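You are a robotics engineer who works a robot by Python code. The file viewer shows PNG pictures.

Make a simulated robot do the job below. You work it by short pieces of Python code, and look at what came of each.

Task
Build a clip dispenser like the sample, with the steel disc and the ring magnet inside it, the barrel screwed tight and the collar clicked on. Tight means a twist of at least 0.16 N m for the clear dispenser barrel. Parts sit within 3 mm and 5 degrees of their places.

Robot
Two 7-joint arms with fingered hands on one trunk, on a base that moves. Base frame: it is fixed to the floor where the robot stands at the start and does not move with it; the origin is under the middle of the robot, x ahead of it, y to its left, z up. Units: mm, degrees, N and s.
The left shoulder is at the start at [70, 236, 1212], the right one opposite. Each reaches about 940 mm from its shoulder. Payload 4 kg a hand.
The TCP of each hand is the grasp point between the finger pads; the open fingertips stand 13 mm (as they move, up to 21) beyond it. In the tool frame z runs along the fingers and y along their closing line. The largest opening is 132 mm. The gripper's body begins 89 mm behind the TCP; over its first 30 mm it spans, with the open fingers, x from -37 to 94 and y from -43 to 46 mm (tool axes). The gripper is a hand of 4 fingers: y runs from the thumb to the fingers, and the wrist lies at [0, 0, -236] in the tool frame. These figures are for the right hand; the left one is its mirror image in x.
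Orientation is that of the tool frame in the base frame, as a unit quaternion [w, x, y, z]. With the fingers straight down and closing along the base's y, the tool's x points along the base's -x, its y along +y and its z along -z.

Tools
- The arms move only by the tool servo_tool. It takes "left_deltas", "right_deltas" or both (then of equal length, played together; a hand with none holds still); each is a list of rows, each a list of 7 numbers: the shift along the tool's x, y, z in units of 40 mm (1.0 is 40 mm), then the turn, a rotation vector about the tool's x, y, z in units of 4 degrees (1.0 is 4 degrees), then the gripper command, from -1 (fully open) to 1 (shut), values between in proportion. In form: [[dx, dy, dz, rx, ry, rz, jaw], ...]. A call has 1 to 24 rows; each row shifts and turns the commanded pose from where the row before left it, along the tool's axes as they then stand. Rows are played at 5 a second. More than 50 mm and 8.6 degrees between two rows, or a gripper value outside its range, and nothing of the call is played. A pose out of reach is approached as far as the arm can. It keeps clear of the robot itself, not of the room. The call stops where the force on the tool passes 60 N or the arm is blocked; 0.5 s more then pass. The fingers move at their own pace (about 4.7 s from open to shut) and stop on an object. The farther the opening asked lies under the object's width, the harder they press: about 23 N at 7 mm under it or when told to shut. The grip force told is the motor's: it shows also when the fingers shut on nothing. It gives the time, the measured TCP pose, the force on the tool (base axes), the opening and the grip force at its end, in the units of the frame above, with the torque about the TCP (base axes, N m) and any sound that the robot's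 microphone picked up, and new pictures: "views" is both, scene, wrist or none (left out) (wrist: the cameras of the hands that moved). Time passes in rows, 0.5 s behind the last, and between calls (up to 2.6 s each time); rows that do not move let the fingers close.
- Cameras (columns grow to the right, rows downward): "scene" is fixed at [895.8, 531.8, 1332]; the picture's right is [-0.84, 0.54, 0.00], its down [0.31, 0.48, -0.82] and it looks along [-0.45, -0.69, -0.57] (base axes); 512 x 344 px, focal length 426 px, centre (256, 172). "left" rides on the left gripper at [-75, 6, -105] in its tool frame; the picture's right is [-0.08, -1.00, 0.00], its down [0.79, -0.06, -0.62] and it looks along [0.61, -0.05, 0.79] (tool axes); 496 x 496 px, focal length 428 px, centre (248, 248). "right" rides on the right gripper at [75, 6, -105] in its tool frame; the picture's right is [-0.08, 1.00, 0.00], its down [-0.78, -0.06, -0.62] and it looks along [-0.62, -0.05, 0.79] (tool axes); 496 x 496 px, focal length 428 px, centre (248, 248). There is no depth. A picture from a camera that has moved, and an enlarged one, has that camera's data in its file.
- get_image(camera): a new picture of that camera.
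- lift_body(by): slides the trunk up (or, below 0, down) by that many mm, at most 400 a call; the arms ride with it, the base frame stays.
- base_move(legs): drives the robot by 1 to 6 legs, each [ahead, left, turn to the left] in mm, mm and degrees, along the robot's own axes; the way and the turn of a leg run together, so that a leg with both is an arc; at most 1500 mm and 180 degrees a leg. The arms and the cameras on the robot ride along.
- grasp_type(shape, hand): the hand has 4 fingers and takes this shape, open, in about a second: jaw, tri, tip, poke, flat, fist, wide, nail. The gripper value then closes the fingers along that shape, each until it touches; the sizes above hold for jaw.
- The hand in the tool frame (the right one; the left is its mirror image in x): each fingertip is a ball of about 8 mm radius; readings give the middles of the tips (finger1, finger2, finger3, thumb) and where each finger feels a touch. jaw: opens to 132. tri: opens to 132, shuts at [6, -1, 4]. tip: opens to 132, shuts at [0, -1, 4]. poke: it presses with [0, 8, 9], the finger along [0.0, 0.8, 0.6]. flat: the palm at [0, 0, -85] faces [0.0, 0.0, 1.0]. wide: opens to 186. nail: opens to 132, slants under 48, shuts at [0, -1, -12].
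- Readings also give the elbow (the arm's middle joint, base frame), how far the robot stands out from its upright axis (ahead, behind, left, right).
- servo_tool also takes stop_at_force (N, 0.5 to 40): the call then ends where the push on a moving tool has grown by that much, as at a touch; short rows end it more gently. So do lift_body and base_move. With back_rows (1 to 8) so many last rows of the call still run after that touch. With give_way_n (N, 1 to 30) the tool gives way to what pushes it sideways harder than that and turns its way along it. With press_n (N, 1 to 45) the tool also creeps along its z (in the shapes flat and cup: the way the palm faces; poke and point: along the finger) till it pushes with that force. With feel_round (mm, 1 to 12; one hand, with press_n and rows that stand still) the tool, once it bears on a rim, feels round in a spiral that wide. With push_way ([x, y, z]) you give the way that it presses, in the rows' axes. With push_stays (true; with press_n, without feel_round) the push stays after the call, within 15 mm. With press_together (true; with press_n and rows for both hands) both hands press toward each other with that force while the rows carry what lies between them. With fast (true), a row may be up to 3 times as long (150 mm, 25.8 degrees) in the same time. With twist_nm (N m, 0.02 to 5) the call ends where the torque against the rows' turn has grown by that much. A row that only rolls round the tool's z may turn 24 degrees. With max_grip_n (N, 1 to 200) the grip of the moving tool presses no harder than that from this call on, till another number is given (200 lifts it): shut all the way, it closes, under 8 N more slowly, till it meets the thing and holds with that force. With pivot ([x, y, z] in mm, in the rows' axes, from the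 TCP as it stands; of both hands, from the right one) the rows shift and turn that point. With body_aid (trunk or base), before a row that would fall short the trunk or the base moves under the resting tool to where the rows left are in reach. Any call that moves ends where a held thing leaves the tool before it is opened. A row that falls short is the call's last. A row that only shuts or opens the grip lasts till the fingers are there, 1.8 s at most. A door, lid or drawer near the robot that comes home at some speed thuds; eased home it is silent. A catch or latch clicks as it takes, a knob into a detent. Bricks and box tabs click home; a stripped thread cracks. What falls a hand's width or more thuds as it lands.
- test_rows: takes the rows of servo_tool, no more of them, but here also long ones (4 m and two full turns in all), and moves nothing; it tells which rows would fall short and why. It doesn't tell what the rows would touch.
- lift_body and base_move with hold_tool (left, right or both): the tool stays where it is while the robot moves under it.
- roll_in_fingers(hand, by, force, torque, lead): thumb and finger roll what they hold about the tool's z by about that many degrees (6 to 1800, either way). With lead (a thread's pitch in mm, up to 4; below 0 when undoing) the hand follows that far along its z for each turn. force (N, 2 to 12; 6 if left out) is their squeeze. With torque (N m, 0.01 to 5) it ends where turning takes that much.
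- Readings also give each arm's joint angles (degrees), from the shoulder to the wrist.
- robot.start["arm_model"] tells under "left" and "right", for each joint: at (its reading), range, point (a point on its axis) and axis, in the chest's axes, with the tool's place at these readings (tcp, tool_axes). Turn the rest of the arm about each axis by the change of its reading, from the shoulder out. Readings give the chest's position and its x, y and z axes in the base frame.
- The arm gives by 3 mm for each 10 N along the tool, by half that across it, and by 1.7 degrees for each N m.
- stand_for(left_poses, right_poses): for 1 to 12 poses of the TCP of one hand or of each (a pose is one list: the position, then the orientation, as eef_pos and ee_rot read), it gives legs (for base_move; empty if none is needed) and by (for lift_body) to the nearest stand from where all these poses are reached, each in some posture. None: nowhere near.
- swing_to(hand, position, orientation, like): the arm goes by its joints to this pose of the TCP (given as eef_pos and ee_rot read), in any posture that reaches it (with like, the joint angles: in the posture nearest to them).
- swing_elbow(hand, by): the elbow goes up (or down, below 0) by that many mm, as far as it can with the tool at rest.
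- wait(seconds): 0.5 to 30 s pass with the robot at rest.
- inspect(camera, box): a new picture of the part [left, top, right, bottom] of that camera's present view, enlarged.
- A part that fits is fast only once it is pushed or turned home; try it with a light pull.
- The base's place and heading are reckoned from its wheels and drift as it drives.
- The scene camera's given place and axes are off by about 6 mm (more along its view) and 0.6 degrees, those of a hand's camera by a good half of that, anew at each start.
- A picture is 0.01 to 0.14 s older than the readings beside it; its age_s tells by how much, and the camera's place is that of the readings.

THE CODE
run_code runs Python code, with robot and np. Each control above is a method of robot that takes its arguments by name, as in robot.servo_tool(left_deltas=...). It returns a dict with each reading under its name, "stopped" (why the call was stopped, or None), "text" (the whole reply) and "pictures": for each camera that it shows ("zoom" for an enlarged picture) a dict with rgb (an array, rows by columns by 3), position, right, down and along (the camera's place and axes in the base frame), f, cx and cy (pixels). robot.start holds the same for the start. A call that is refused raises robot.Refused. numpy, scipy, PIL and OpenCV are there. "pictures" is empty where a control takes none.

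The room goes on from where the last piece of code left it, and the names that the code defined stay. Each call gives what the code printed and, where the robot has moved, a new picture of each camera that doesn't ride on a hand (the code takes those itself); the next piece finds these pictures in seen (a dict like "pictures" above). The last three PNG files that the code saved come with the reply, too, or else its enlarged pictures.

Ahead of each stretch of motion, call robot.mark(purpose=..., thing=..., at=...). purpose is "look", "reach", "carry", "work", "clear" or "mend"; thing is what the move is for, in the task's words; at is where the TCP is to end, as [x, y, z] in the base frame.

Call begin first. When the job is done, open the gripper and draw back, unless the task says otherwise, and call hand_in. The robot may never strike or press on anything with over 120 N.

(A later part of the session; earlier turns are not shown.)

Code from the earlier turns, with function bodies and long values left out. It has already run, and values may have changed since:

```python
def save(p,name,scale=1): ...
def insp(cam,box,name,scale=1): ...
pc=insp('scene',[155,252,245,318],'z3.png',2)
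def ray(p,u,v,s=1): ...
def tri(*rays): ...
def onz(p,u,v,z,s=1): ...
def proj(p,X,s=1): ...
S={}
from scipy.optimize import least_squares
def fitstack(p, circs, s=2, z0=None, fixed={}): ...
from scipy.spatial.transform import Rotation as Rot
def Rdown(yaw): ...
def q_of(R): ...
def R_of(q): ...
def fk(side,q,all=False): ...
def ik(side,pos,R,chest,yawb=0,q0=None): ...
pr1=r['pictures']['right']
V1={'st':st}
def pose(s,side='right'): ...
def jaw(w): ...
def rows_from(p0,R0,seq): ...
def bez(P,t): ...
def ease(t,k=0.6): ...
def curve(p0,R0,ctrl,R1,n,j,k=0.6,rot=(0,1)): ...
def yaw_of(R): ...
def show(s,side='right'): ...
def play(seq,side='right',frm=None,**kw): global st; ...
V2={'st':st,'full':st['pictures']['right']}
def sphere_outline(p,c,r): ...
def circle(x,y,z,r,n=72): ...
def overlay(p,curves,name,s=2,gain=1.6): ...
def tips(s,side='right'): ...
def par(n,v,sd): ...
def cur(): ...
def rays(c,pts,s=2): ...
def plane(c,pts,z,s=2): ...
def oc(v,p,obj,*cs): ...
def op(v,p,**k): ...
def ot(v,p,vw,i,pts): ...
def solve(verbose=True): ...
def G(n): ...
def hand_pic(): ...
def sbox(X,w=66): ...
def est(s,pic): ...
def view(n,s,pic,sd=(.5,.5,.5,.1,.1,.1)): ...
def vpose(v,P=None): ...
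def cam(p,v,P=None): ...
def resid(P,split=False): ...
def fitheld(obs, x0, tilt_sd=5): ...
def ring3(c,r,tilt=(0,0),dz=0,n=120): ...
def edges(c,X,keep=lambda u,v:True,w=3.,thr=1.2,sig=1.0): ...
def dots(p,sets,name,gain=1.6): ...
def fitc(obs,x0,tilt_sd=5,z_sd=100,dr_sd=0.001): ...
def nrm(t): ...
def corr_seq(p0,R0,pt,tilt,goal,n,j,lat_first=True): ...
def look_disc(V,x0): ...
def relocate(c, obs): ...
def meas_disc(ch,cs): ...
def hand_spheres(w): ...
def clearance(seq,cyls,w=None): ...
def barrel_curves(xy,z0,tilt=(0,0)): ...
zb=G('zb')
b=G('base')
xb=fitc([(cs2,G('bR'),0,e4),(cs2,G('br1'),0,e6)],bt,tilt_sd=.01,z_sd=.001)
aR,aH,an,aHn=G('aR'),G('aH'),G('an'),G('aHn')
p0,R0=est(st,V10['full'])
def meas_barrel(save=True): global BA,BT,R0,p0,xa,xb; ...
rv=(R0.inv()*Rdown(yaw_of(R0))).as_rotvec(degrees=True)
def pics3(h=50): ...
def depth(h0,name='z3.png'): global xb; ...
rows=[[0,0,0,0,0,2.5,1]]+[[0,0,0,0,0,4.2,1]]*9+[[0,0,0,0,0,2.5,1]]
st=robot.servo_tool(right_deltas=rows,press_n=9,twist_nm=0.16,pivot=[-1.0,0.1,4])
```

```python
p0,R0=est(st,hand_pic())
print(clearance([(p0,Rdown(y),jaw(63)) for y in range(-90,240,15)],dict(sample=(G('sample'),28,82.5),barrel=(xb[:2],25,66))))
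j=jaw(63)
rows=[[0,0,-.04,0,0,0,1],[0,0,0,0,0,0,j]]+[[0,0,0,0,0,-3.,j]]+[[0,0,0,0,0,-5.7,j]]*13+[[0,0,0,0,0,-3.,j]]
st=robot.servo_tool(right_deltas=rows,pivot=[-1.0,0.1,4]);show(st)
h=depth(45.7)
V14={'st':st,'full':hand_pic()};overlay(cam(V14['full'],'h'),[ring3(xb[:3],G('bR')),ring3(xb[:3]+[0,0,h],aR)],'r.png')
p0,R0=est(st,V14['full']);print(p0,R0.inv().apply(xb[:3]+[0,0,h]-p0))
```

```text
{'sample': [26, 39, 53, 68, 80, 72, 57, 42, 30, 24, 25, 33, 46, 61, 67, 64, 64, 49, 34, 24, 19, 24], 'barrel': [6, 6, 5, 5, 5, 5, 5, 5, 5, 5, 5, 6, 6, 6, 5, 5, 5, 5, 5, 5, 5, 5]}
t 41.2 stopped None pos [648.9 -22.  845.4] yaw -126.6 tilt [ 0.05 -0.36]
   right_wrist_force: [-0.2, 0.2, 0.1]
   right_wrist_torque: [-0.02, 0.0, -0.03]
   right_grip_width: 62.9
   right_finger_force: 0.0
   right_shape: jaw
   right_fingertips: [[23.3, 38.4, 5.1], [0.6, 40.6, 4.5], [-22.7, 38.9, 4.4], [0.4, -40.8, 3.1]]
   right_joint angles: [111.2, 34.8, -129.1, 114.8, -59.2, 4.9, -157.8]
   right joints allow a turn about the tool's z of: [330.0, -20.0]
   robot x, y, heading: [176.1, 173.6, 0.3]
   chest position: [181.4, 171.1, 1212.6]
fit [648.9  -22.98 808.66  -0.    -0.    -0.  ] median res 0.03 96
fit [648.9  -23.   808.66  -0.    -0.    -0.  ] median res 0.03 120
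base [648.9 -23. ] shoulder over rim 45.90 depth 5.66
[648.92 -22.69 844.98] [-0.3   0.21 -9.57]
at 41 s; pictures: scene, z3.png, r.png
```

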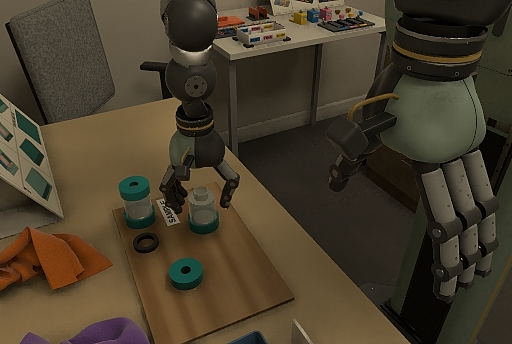

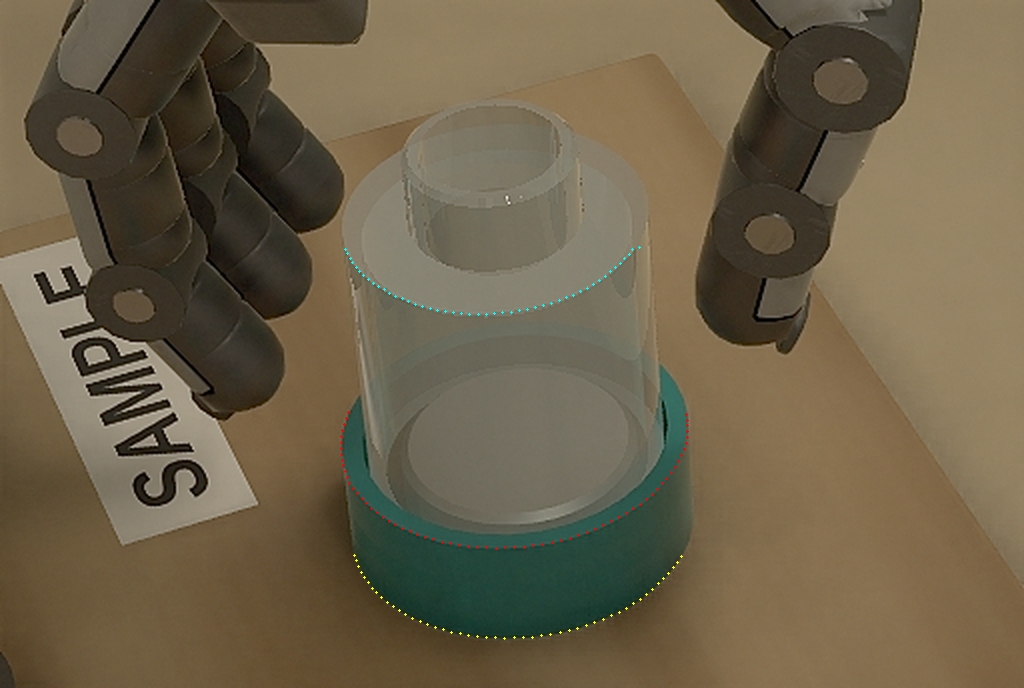

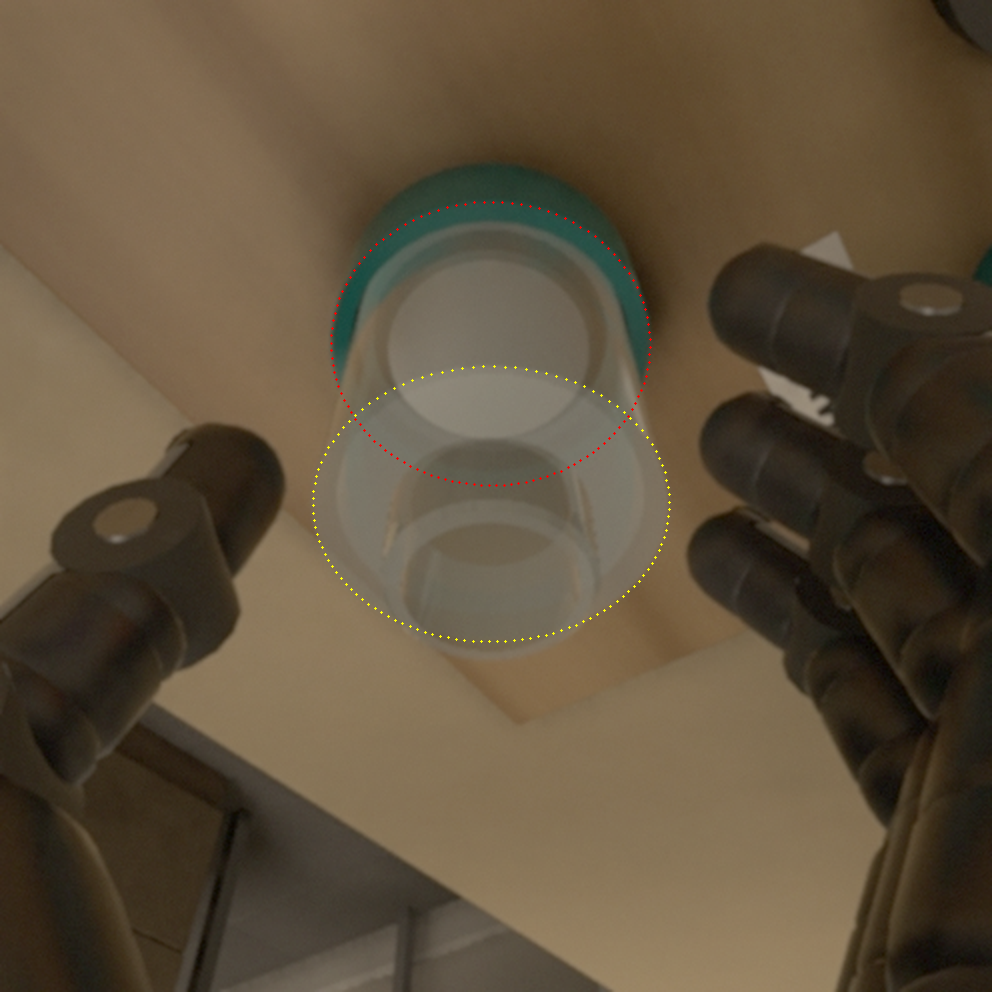

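```python
st=robot.servo_tool(right_deltas=[[0,0,0,0,0,0,1]]*3,max_grip_n=23);show(st)
rv=(R0.inv()*Rdown(yaw_of(R0))).as_rotvec(degrees=True)
rows=[[0,0,0,float(rv[0]/4),float(rv[1]/4),0,1],[0,0,0,0,0,2.5,1]]+[[0,0,0,0,0,4.2,1]]*11+[[0,0,0,0,0,3,1]]*2
st=robot.servo_tool(right_deltas=rows,press_n=12,twist_nm=0.15,pivot=[-0.7,0.1,4]);show(st)
h=depth(44)
overlay(hand_pic(),[],'r.png')
```

```text
t 43.6 stopped None pos [648.8 -22.1 845.2] yaw -126.9 tilt [ 0.   -0.26]
   right_wrist_force: [-0.1, -0.2, 0.2]
   right_mean force: [0.23, -0.01, 0.14]
   right_wrist_torque: [-0.03, 0.02, 0.01]
   right_grip_width: 36.8
   right_finger_force: 23.2
   right_shape: jaw
   right_fingertips: [[22.9, 19.2, 4.6], [-0.6, 30.4, 4.9], [-22.5, 20.4, 4.6], [-0.1, -29.8, 3.1]]
   right_touch: [[18.1, 16.2, 4.9], [-0.2, 24.1, 5.5], [-17.2, 17.1, 5.1], [-0.5, -23.7, 2.0]]
   right_joint angles: [111.2, 34.9, -129.1, 114.8, -59.2, 4.8, -157.6]
   right joints allow a turn about the tool's z of: [330.0, -20.0]
   robot x, y, heading: [176.1, 173.6, 0.3]
   chest position: [181.3, 170.9, 1212.6]
t 47.5 stopped None pos [649.9 -22.8 841.7] yaw 14.7 tilt [0.31 0.27]
   right_wrist_force: [-0.8, -0.2, 10.5]
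   right_wrist_torque: [0.03, 0.02, 0.28]
   right_grip_width: 36.8
   right_finger_force: 23.3
   right_shape: jaw
   right_fingertips: [[22.9, 19.2, 4.6], [-0.6, 30.4, 4.9], [-22.5, 20.4, 4.6], [-0.1, -29.8, 3.1]]
   right_touch: [[19.2, 16.1, 5.3], [-0.3, 23.5, 4.7], [-17.8, 17.4, 5.1], [0.2, -23.9, 2.3]]
   right_joint angles: [92.1, 42.3, -103.2, 112.4, -78.0, -3.3, 55.0]
   right joints allow a turn about the tool's z of: [110.0, -230.0]
   robot x, y, heading: [176.1, 173.6, 0.3]
   chest position: [181.1, 171.3, 1213.2]
fit [649.31 -22.7  808.66   0.    -0.    -0.  ] median res 0.05 102
fit [649.33 -22.67 808.66   0.     0.    -0.  ] median res 0.04 119
base [649.33 -22.67] shoulder over rim 44.14 depth 7.42
at 47 s; pictures: scene, z3.png, r.png
```

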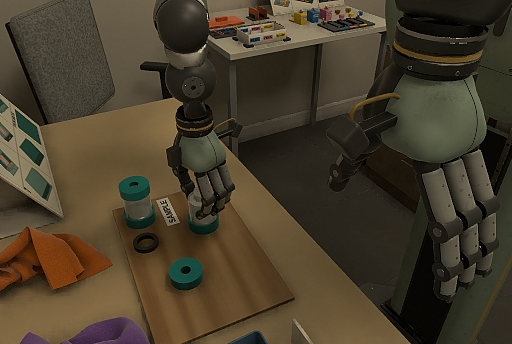

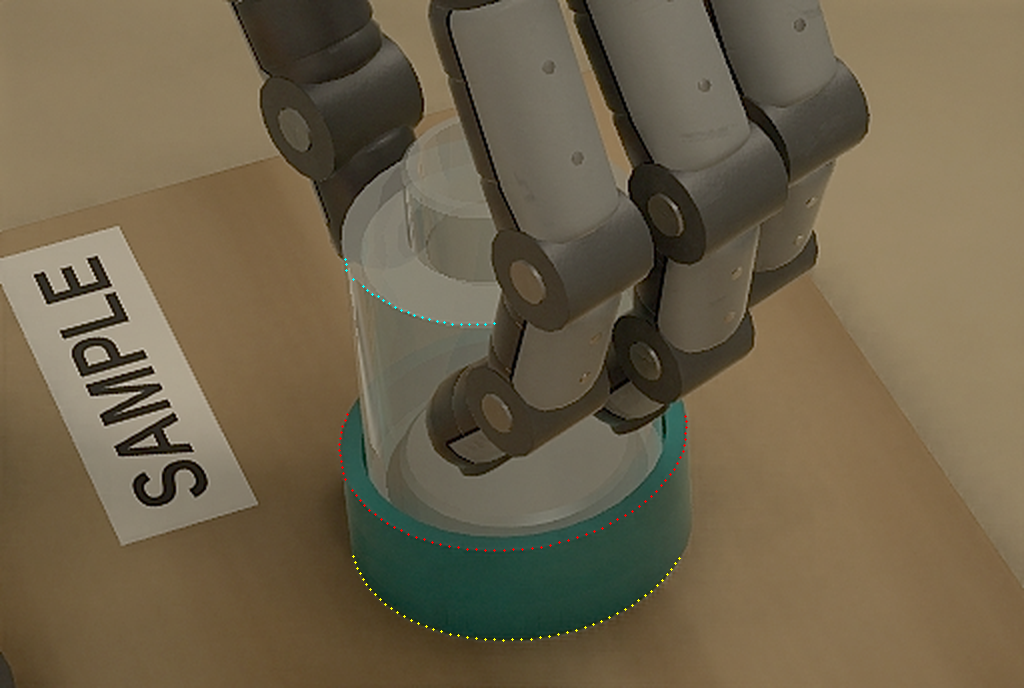

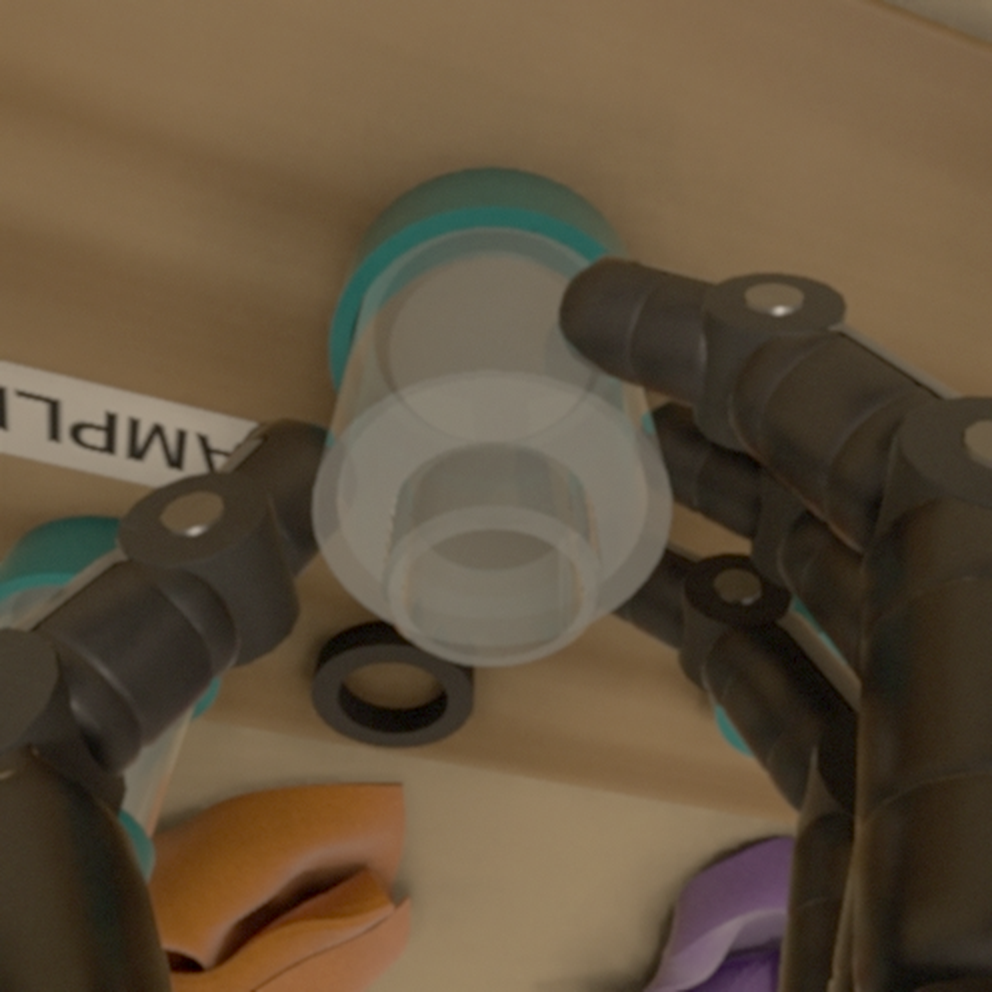

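```python
print(st['text'][-400:])
st=robot.wait(seconds=0.5);show(st)
```

```text
[92.1, 42.3, -103.2, 112.4, -78.0, -3.3, 55.0]
right_elbow: [525.7, -274.8, 1215.4]
right joints allow a turn about the tool's z of: [110.0, -230.0]
trunk travel left (down, up): [-692.0, 248.0]
robot x, y, heading: [176.1, 173.6, 0.3]
stands out: [549.0, 288.0, 509.0, 519.0]
chest position: [181.1, 171.3, 1213.2]
chest axes: [[1.0, 0.0041, -0.0025], [-0.0041, 1.0, -0.0001], [0.0025, 0.0001, 1.0]]
t 48.0 stopped None pos [649.9 -22.8 841.7] yaw 14.7 tilt [0.43 0.29]
   right_wrist_force: [-0.7, -0.2, 9.5]
   right_mean force: [-0.25, 0.13, 10.03]
   right_wrist_torque: [0.03, 0.05, 0.18]
   right_grip_width: 36.8
   right_finger_force: 22.9
   right_shape: jaw
   right_fingertips: [[22.9, 19.2, 4.6], [-0.6, 30.4, 4.9], [-23.0, 19.1, 4.2], [-0.1, -29.8, 3.1]]
   right_touch: [[18.0, 16.5, 5.6], [-0.1, 24.0, 5.6], [-17.6, 17.4, 5.0], [0.7, -24.2, 3.5]]
   right_joint angles: [92.1, 42.3, -103.2, 112.4, -78.0, -3.3, 55.1]
   robot x, y, heading: [176.1, 173.6, 0.3]
   chest position: [181.2, 171.4, 1213.2]
at 48 s; pictures: scene
```

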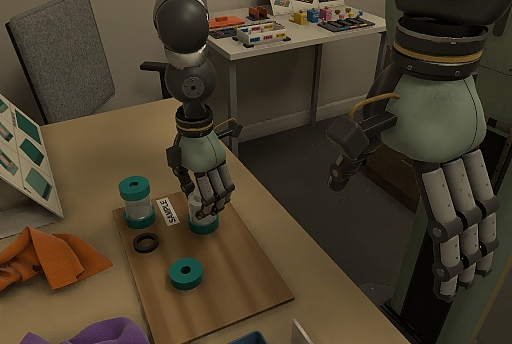

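```python
st=robot.servo_tool(right_deltas=[[0,0,0,0,0,0.3,1]]*6,press_n=12,twist_nm=0.11,pivot=[-0.7,0.1,4]);show(st)
h=depth(44)
```

```text
t 49.0 stopped stopped in row 3 (right hand): the torque grew by the amount asked; the commanded pose is now the measured one pos [650.1 -21.2 842.1] yaw 13.3 tilt [0.3  0.38]
   right_wrist_force: [0.3, 0.2, 0.7]
   right_wrist_torque: [0.05, 0.02, 0.04]
   right_grip_width: 36.9
   right_finger_force: 23.2
   right_shape: jaw
   right_fingertips: [[22.9, 19.2, 4.6], [-0.6, 30.4, 4.9], [-23.0, 19.1, 4.2], [-0.1, -29.8, 3.1]]
   right_touch: [[18.4, 16.0, 5.1], [-0.2, 23.7, 5.1], [-17.3, 16.6, 5.3], [-0.1, -23.7, 3.2]]
   right_joint angles: [92.1, 42.3, -102.9, 112.5, -78.2, -3.4, 56.5]
   right joints allow a turn about the tool's z of: [110.0, -230.0]
   robot x, y, heading: [176.1, 173.6, 0.3]
   chest position: [182.3, 171.4, 1212.8]
   stopped in row 3 (right hand): the torque grew by the amount asked; the commanded pose is now the measured one
fit [650.73 -22.38 808.66   0.    -0.    -0.  ] median res 0.05 109
fit [650.72 -22.37 808.66   0.     0.    -0.  ] median res 0.04 120
base [650.72 -22.37] shoulder over rim 44.12 depth 7.44
at 49 s; pictures: scene, z3.png
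```

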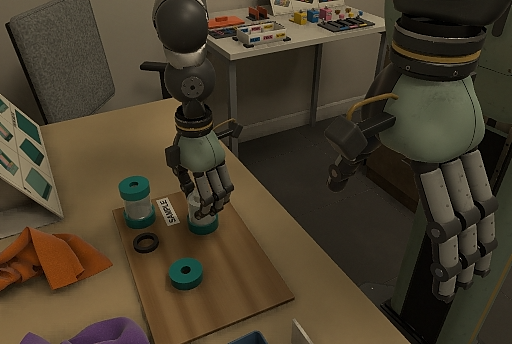

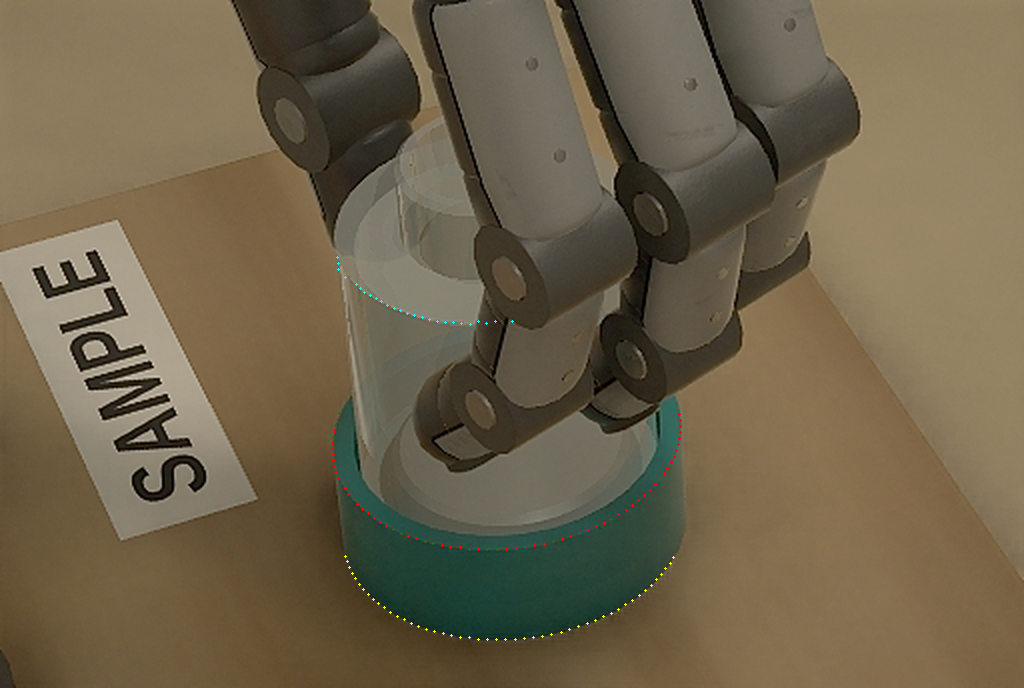

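```python
def zfit(c,pts,xy,r,z0):
    o=least_squares(lambda z:np.linalg.norm(plane(c,pts,z[0])[:,:2]-xy,axis=1)-r,[z0]);return o.x[0]-zb
print('collar ceiling',zfit(cam(V1['collar'],'1'),[(462,578),(540,553),(580,505)],G('collar'),G('cr'),zb+11),zfit(cam(pc,'s'),[(370,183),(335,192)],G('collar'),G('cr'),zb+11))
print('sample ceiling',zfit(cam(S['sample'],'s'),[(480,153),(440,163)],G('sample'),G('cr'),zb+76),zfit(cam(V1['ring'],'1'),[(265,779)],G('sample'),G('cr'),zb+76))
def contrast(p,curves,name):
    q=dict(p);im=p['rgb'].astype(float);lo,hi=np.percentile(im,[3,97]);q['rgb']=np.clip((im-lo)/(hi-lo)*255,0,255);overlay(q,curves,name,gain=1)
sm=G('sample')
p=insp('scene',sbox([*sm,zb+18],60),'z1.png',2);contrast(cam(p,'s'),[ring3(np.r_[sm,zb+11.9],22.3,n=24)],'z1.png')
p=insp('scene',sbox([*xb[:2],zb+18],60),'z2.png',2);contrast(cam(p,'s'),[ring3(np.r_[xb[:2],zb+11.9],22.3,n=24)],'z2.png')
```

```text
collar ceiling 9.458210869459435 9.192582431710548
sample ceiling 74.61751519454651 74.5040679931692
at 49 s; pictures: z1.png, z2.png
```

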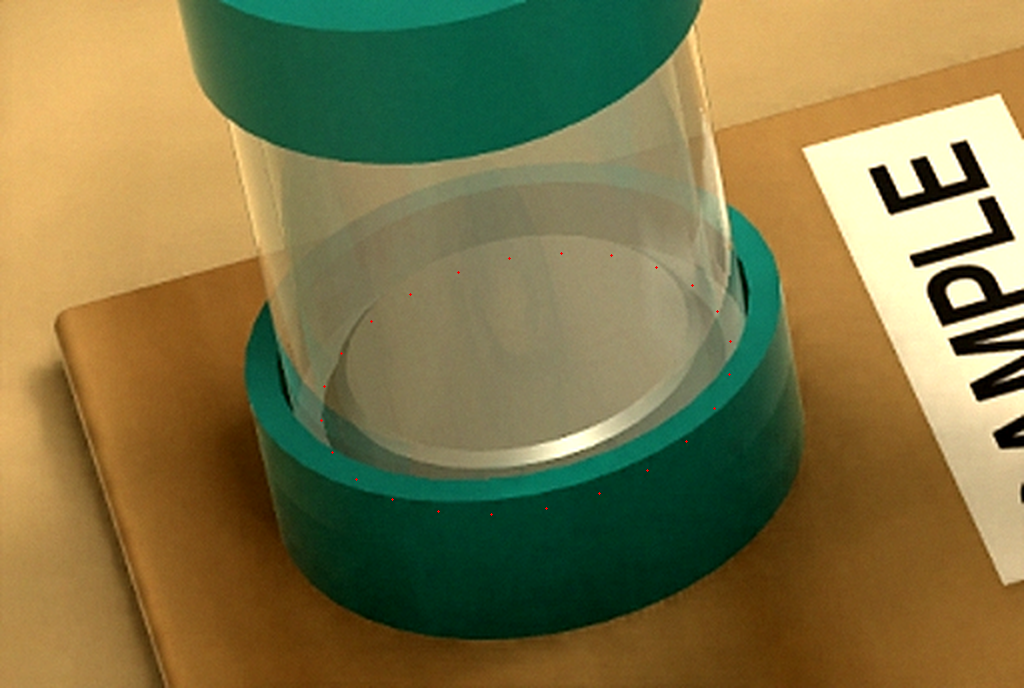

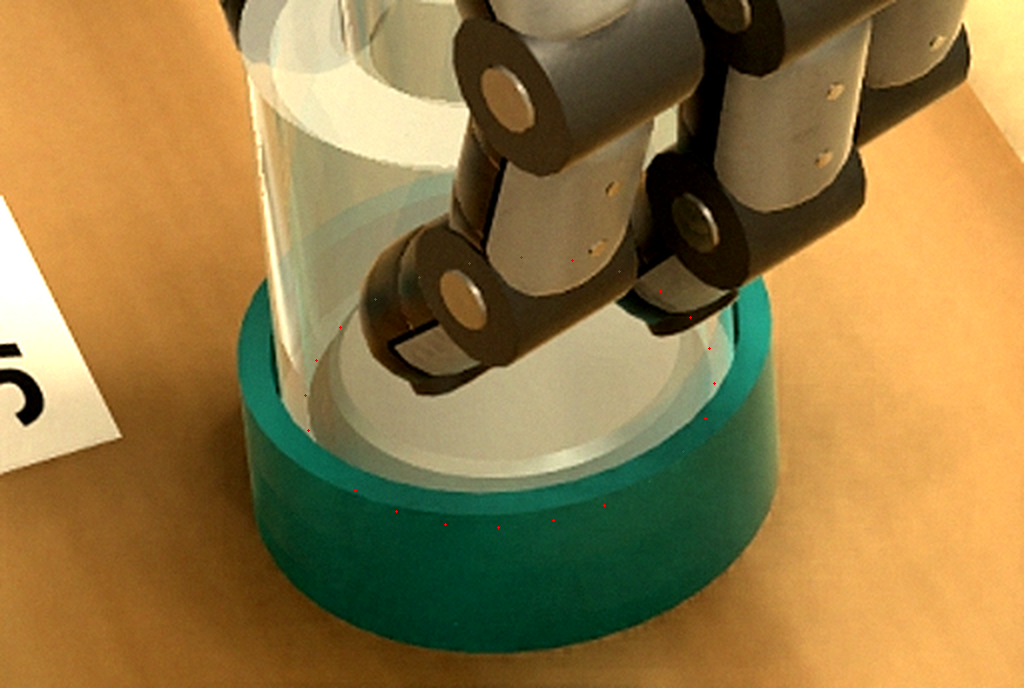

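```python
rg=G('ring');b=xb[:2].copy()
cy=dict(sample=(sm,27,82.5),sbase=(sm,29,20),barrel=(b,25,64),neck=(b,14,77.5),base=(b,29,20),collar=(G('collar'),27,17.5))
ys=list(range(-130,140,10))
print(ys)
for k,v in clearance([(np.r_[rg,802.5],Rdown(y),jaw(55)) for y in ys],cy).items(): print(k,v)
c1=cam(pr1,'1');print('cloth',plane(c1,[(567,488),(470,515),(405,595),(592,590)],783),'board edge',plane(c1,[(302,441),(800,465)],zb))
# finger joint places from the earlier two-camera view (opening 60)
p2,R2=vpose('2');cH=cam(V2['full'],'2');cS=cam(V2['scene'],'s')
def on_tool_x(c,uv,x):
    o=R2.inv().apply(c['position']-p2);d_=R2.inv().apply(rays(c,[uv])[0]);return o+d_*(x-o[0])/d_[0]
print('f3 mid',on_tool_x(cS,(743,312),-34),on_tool_x(cS,(787,305),-34),'f3 dist',on_tool_x(cS,(720,425),-33),on_tool_x(cS,(757,418),-33))
print('th mid',on_tool_x(cS,(167,292),-13),on_tool_x(cS,(114,295),-13),'th dist',on_tool_x(cS,(247,387),-11),on_tool_x(cS,(200,390),-11))
```

```text
[-130, -120, -110, -100, -90, -80, -70, -60, -50, -40, -30, -20, -10, 0, 10, 20, 30, 40, 50, 60, 70, 80, 90, 100, 110, 120, 130]
sample [3, 11, 18, 18, 18, 19, 21, 14, 4, -6, -17, -27, -29, -22, -11, -1, 10, 18, 18, 17, 17, 17, 15, 7, -1, -9, -19]
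sbase [4, 11, 19, 26, 33, 30, 21, 13, 4, -3, -7, -10, -10, -9, -5, 1, 9, 17, 26, 34, 29, 22, 15, 8, 0, -8, -11]
barrel [32, 22, 14, 10, 9, 13, 20, 29, 40, 48, 42, 38, 36, 36, 37, 40, 30, 20, 11, 6, 5, 9, 9, 6, 5, 9, 17]
neck [43, 33, 25, 21, 20, 24, 31, 40, 51, 46, 36, 29, 26, 25, 28, 34, 41, 31, 22, 17, 16, 20, 20, 17, 16, 20, 28]
base [33, 26, 21, 18, 17, 20, 25, 31, 39, 48, 57, 66, 61, 54, 46, 36, 27, 20, 15, 12, 13, 17, 17, 14, 12, 14, 19]
collar [36, 44, 53, 62, 70, 63, 56, 48, 39, 30, 23, 18, 16, 18, 21, 21, 18, 16, 18, 23, 31, 39, 48, 56, 64, 70, 61]
cloth [[ 823.71  -20.94  783.  ]
 [ 838.76  -75.77  783.  ]
 [ 898.15 -120.9   783.  ]
 [ 902.4    -7.66  783.  ]] board edge [[ 778.4  -157.41  788.81]
 [ 813.09  102.11  788.81]]
f3 mid [-34.    54.85 -48.87] [-34.    63.66 -49.38] f3 dist [-33.    50.33 -15.26] [-33.    57.98 -16.  ]
th mid [-13.   -57.21 -50.97] [-13.   -67.45 -51.83] th dist [-11.   -44.54 -18.71] [-11.   -54.01 -19.49]
at 49 s; pictures: none, as the robot has not moved
```

```python
p0,R0=est(st,hand_pic());R1=Rdown(48);tgt=np.r_[rg,818.]-R1.apply([0,1,0])
seq=[(p0,R0,jaw(62))]+curve(p0,R0,[p0+[0,0,75],tgt+[5,12,125],tgt],R1,13,[jaw(62)]*5+[jaw(56)]*8,k=.75,rot=(0,.7))
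for k,v in clearance(seq,cy).items(): print(k,v)
rows=rows_from(p0,R0,seq);print(np.array([s[0] for s in seq]));print(robot.test_rows(right_deltas=rows)['text'])
```

```text
sample [42, 40, 37, 32, 30, 31, 30, 26, 24, 25, 26, 27, 27, 26]
sbase [59, 62, 67, 72, 78, 83, 86, 81, 70, 56, 43, 34, 28, 27]
barrel [5, 5, 5, 12, 23, 34, 39, 36, 32, 26, 20, 18, 16, 15]
neck [16, 16, 16, 14, 16, 21, 26, 29, 32, 28, 28, 26, 25, 24]
base [21, 28, 39, 52, 66, 78, 83, 78, 68, 55, 44, 36, 27, 23]
collar [61, 65, 71, 79, 86, 91, 92, 86, 74, 59, 47, 38, 30, 26]
[[650.5  -22.32 841.97]
 [650.81 -22.31 848.63]
 [652.82 -22.24 859.83]
 [658.48 -22.09 873.94]
 [669.46 -21.86 888.44]
 [686.13 -21.68 900.01]
 [707.08 -21.8  904.98]
 [728.43 -22.52 900.2 ]
 [744.84 -23.87 886.39]
 [754.5  -25.53 868.59]
 [759.15 -27.17 851.04]
 [760.88 -28.59 835.97]
 [761.18 -29.67 824.64]
 [761.02 -30.31 818.  ]]
every row is in reach
right fingertips at the last pose, as now bent (base frame): [[730.0, -35.0, 813.0], [737.0, -11.0, 813.0], [761.0, -1.0, 813.0], [782.0, -51.0, 815.0]]
at 49 s; pictures: scene
```

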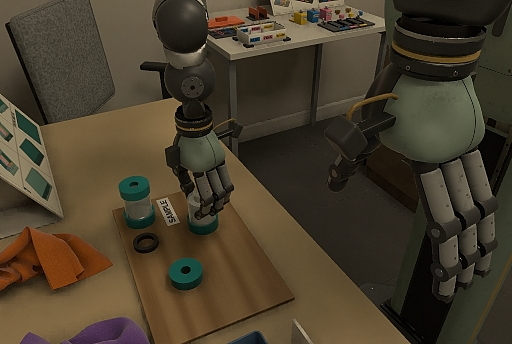

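```python
robot.mark(purpose='clear',thing='clear dispenser barrel',at=[float(v) for v in p0])
st=robot.servo_tool(right_deltas=[[0,0,0,0,0,0,jaw(65)]]);print(st['right_fingertips'],st['stopped'])
assert st['right_grip_width']>60
robot.mark(purpose='reach',thing='ring magnet',at=[float(tgt[0]),float(tgt[1]),803])
seq=curve(p0,R0,[p0+[0,0,80],tgt+[5,12,125],tgt],R1,13,[jaw(65)]*5+[jaw(56)]*8,k=.75,rot=(0,.7))
play(seq,frm=(p0,R0));show(st)
V15={'st':st,'full':hand_pic()};print(tgt,est(st,V15['full'])[0])
def ring_curves(c): return [ring3(c,G('rR')),ring3(c,G('rr')),ring3(c,G('rR'),dz=-G('rH'))]
rt=np.r_[rg,zb+G('rH')]
overlay(cam(V15['full'],'h'),ring_curves(rt),'r.png')
V15['s']=insp('scene',sbox([*rg,zb+15],80),'z2.png',2);overlay(cam(V15['s'],'s'),ring_curves(rt),'z2.png')
h=depth(44)
```

```text
[[22.3, 41.3, 5.3], [-0.5, 40.7, 5.3], [-23.0, 40.9, 5.4], [0.2, -42.4, 3.0]] None
t 53.7 stopped None pos [760.  -30.4 817.9] yaw 47.8 tilt [0. 0.]
   right_wrist_force: [0.5, 0.7, -0.5]
   right_wrist_torque: [0.02, -0.04, 0.0]
   right_grip_width: 55.9
   right_finger_force: 0.1
   right_shape: jaw
   right_fingertips: [[23.5, 36.1, 4.9], [-0.2, 36.0, 5.1], [-23.6, 35.6, 5.4], [0.3, -36.6, 3.3]]
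   right_joint angles: [100.8, 28.4, -123.5, 86.6, -62.1, 10.9, 10.5]
   right joints allow a turn about the tool's z of: [170.0, -190.0]
   robot x, y, heading: [176.1, 173.6, 0.3]
   chest position: [182.1, 172.8, 1213.2]
[761.02 -30.31 818.  ] [760.1  -31.11 817.4 ]
fit [650.58 -22.4  808.66  -0.    -0.    -0.  ] median res 0.04 120
fit [650.58 -22.4  808.66  -0.    -0.    -0.  ] median res 0.04 120
base [650.58 -22.4 ] shoulder over rim 44.18 depth 7.38
at 54 s; pictures: scene, r.png, z2.png, z3.png
```

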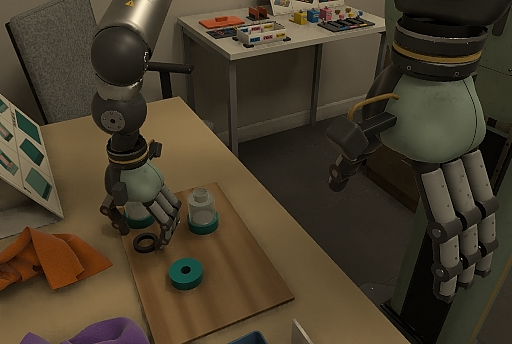

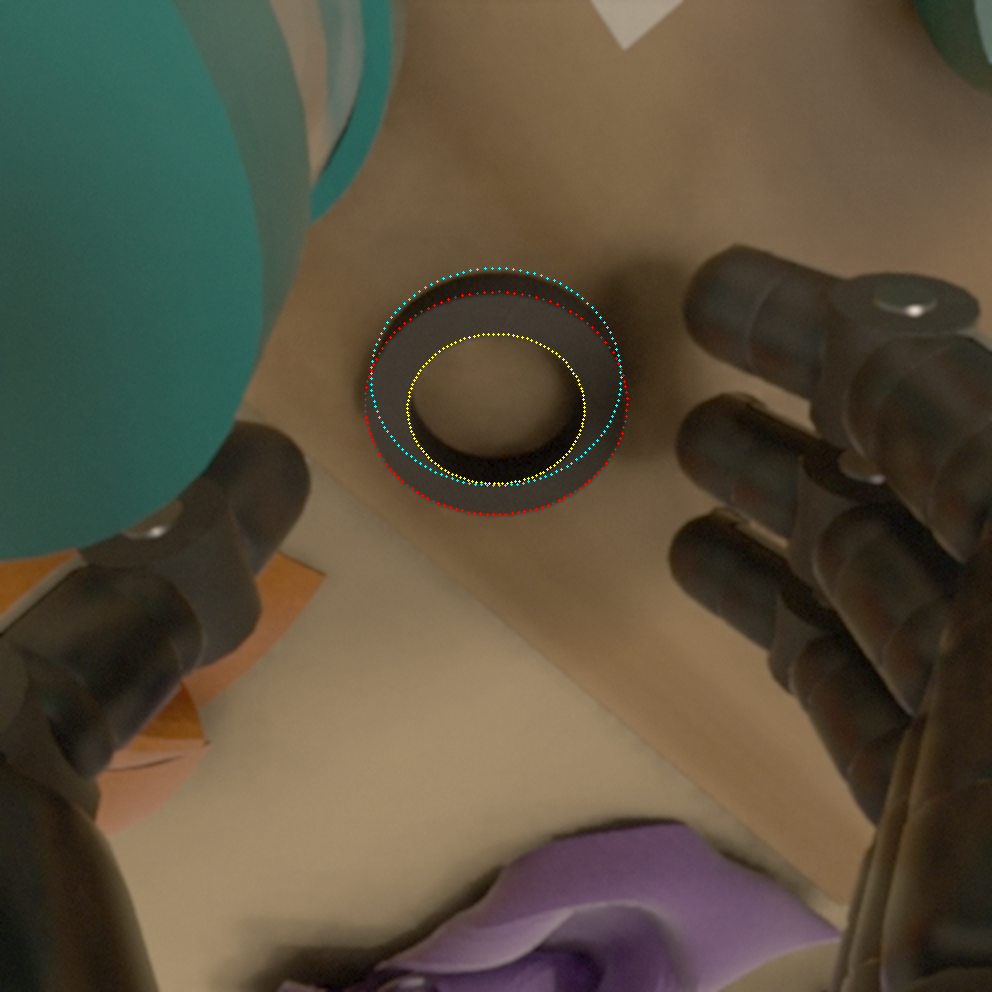

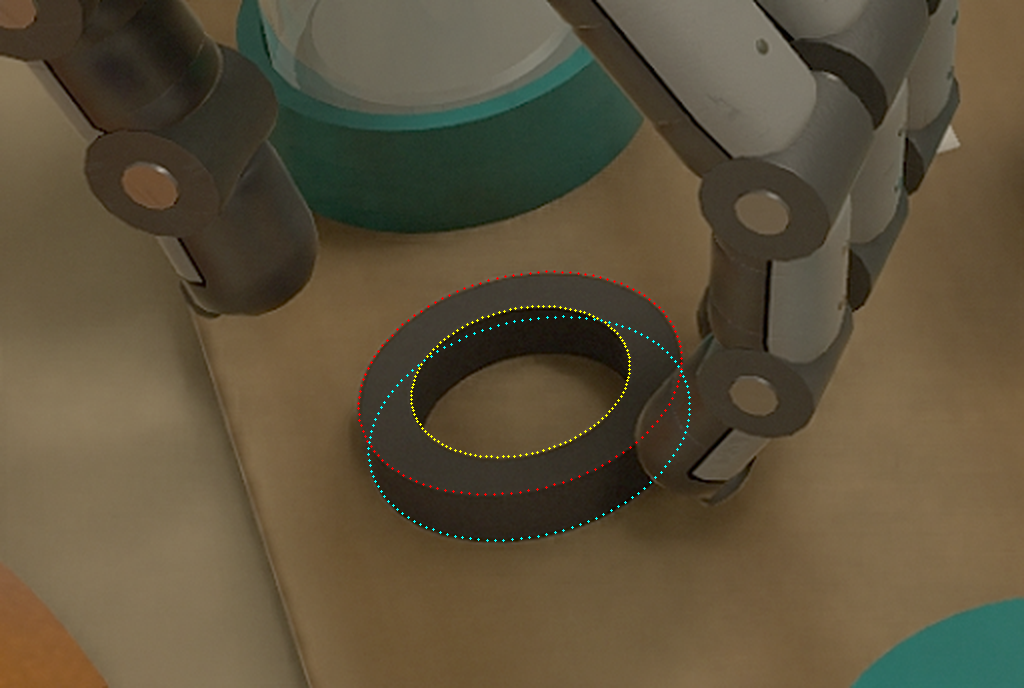

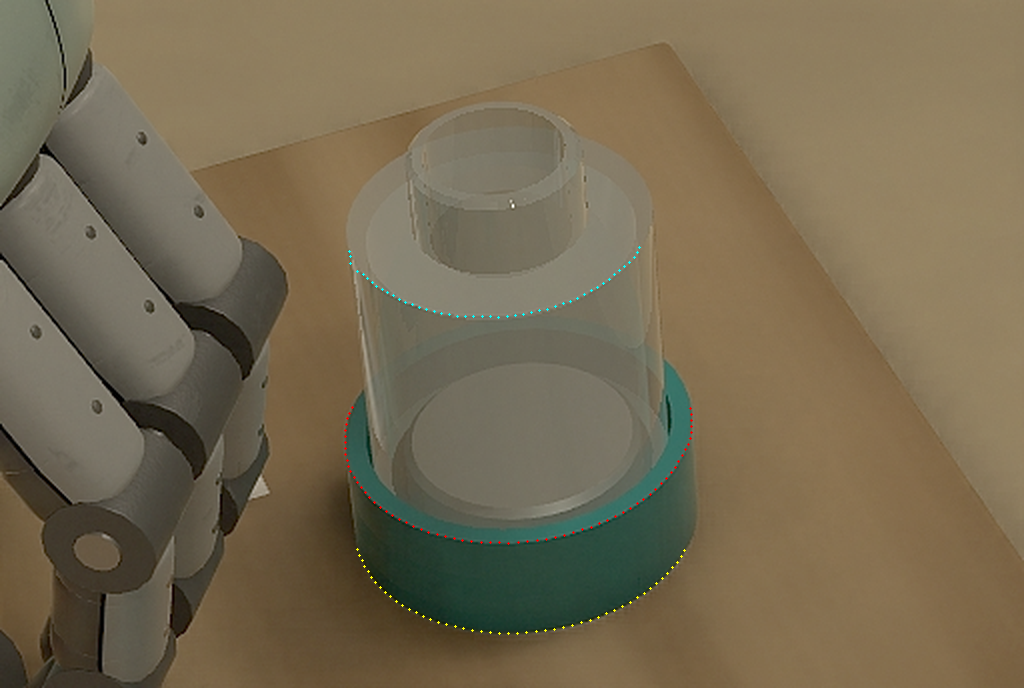

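```python
p0,R0=est(st,V15['full']);R1=Rdown(48)*Rot.from_euler('x',-2,degrees=True)
tgt=np.r_[rg,805.]-Rdown(48).apply([0,1,0])
seq=[(p0+(tgt-p0)*[min(1,t*1.5),min(1,t*1.5),t],R0*Rot.from_rotvec((R0.inv()*R1).as_rotvec()*t),jaw(52)) for t in (1/3,2/3,1)]+[(tgt-[0,0,1.2*i],R1,jaw(52)) for i in range(1,7)]
play(seq,frm=(p0,R0),stop_at_force=2.5);show(st)
V16={'st':st,'full':hand_pic()};print(est(st,V16['full'])[0])
overlay(cam(V16['full'],'h'),ring_curves(rt),'r.png')
V16['s']=insp('scene',sbox([*rg,zb+10],70),'z2.png',2);overlay(cam(V16['s'],'s'),[],'z2.png')
```

```text
t 55.5 stopped stopped in row 7 (right hand): the force on the tool changed by as much as was asked; the commanded pose now lies on the row's line, as far along as the tool got pos [760.3 -29.  803.4] yaw 47.9 tilt [-1.59  1.05]
   right_wrist_force: [-0.1, -0.2, 0.2]
   right_wrist_torque: [-0.01, -0.03, -0.03]
   right_grip_width: 52.0
   right_finger_force: 0.1
   right_shape: jaw
   right_fingertips: [[23.1, 34.5, 4.8], [-0.1, 33.9, 5.7], [-22.9, 33.3, 4.2], [-0.1, -34.7, 3.1]]
   right_joint angles: [98.8, 27.7, -123.7, 83.6, -61.1, 12.5, 8.7]
   right joints allow a turn about the tool's z of: [170.0, -190.0]
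   robot x, y, heading: [176.1, 173.6, 0.3]
   chest position: [182.0, 172.9, 1213.2]
   stopped in row 7 (right hand): the force on the tool changed by as much as was asked; the commanded pose now lies on the row's line, as far along as the tool got
[760.83 -29.72 802.98]
at 56 s; pictures: scene, r.png, z2.png
```

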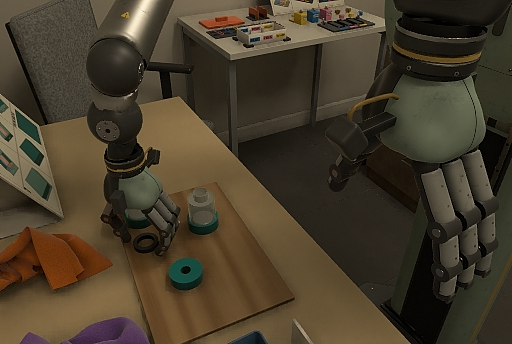

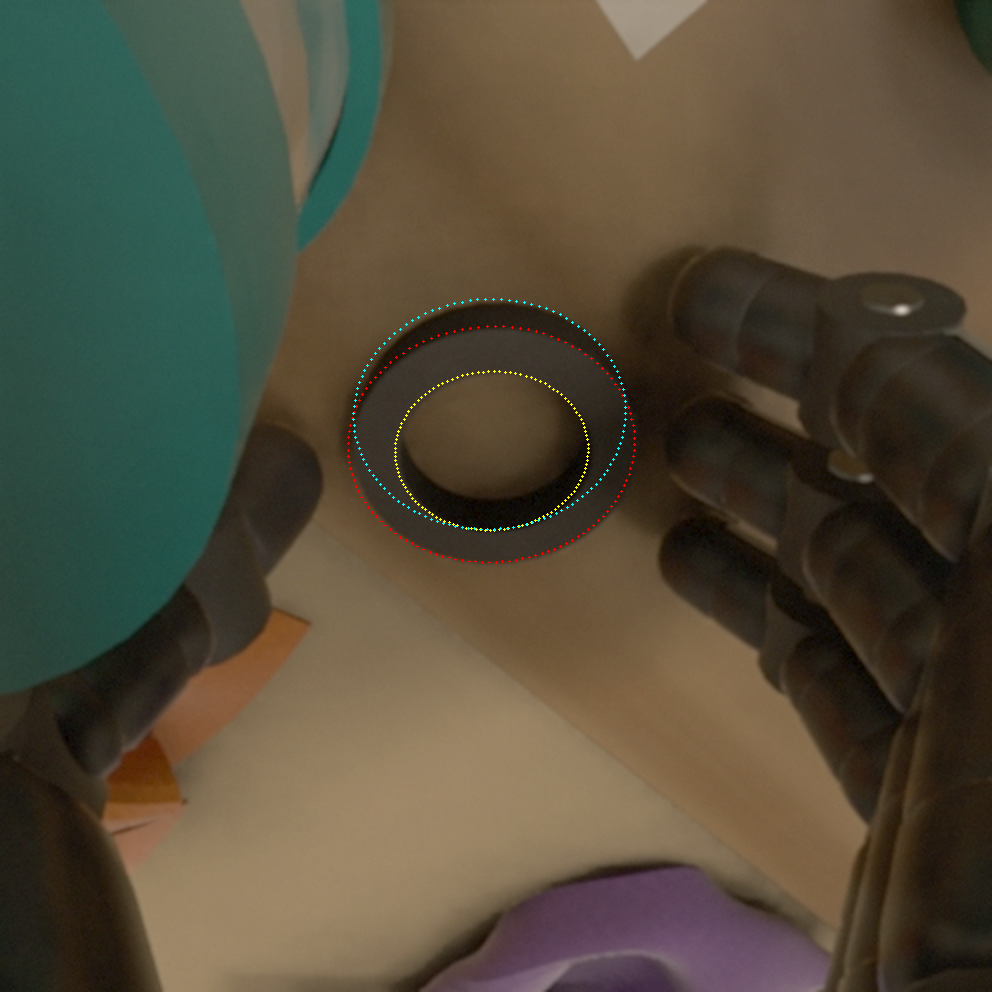

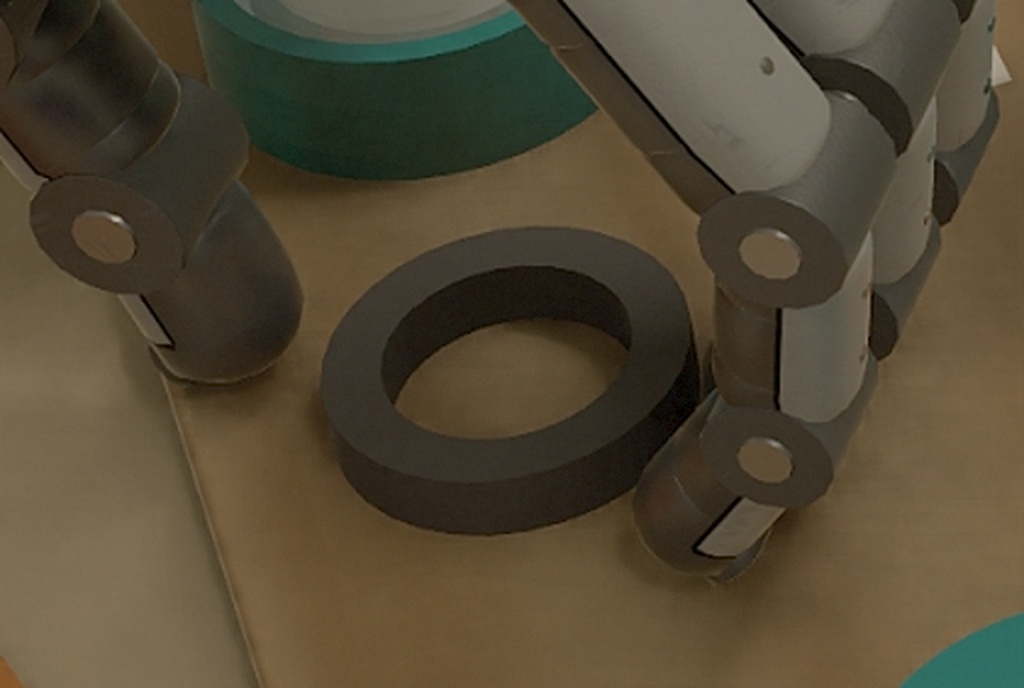

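```python
st=robot.servo_tool(right_deltas=[[0,0,0,0,0,0,1]]*4,max_grip_n=9,press_n=2);show(st)
V17={'st':st,'full':hand_pic()};print(est(st,V17['full'])[0])
overlay(cam(V17['full'],'h'),ring_curves(rt),'r.png')
V17['s']=insp('scene',sbox([*rg,zb+10],70),'z2.png',2);overlay(cam(V17['s'],'s'),ring_curves(rt)[:2],'z2.png')
```

```text
t 58.5 stopped None pos [761.3 -30.  802.5] yaw 47.9 tilt [-1.59  1.05]
   right_wrist_force: [1.7, 0.0, 2.4]
   right_mean force: [0.74, 0.38, 1.89]
   right_wrist_torque: [-0.01, -0.02, 0.03]
   right_grip_width: 29.5
   right_finger_force: 9.5
   right_shape: jaw
   right_fingertips: [[22.5, 14.2, 4.9], [-0.2, 25.0, 4.6], [-22.5, 11.9, 6.1], [1.1, -29.9, 3.0]]
   right_touch: [[18.3, 11.0, 7.1], [0.4, 19.1, 6.7], [-17.3, 8.3, 6.5], [0.6, -22.7, 5.6]]
   right_joint angles: [98.7, 27.6, -123.6, 83.4, -61.1, 12.6, 8.7]
   right joints allow a turn about the tool's z of: [170.0, -190.0]
   robot x, y, heading: [176.1, 173.6, 0.3]
   chest position: [182.1, 173.0, 1213.2]
[761.35 -29.72 802.84]
at 59 s; pictures: scene, r.png, z2.png
```

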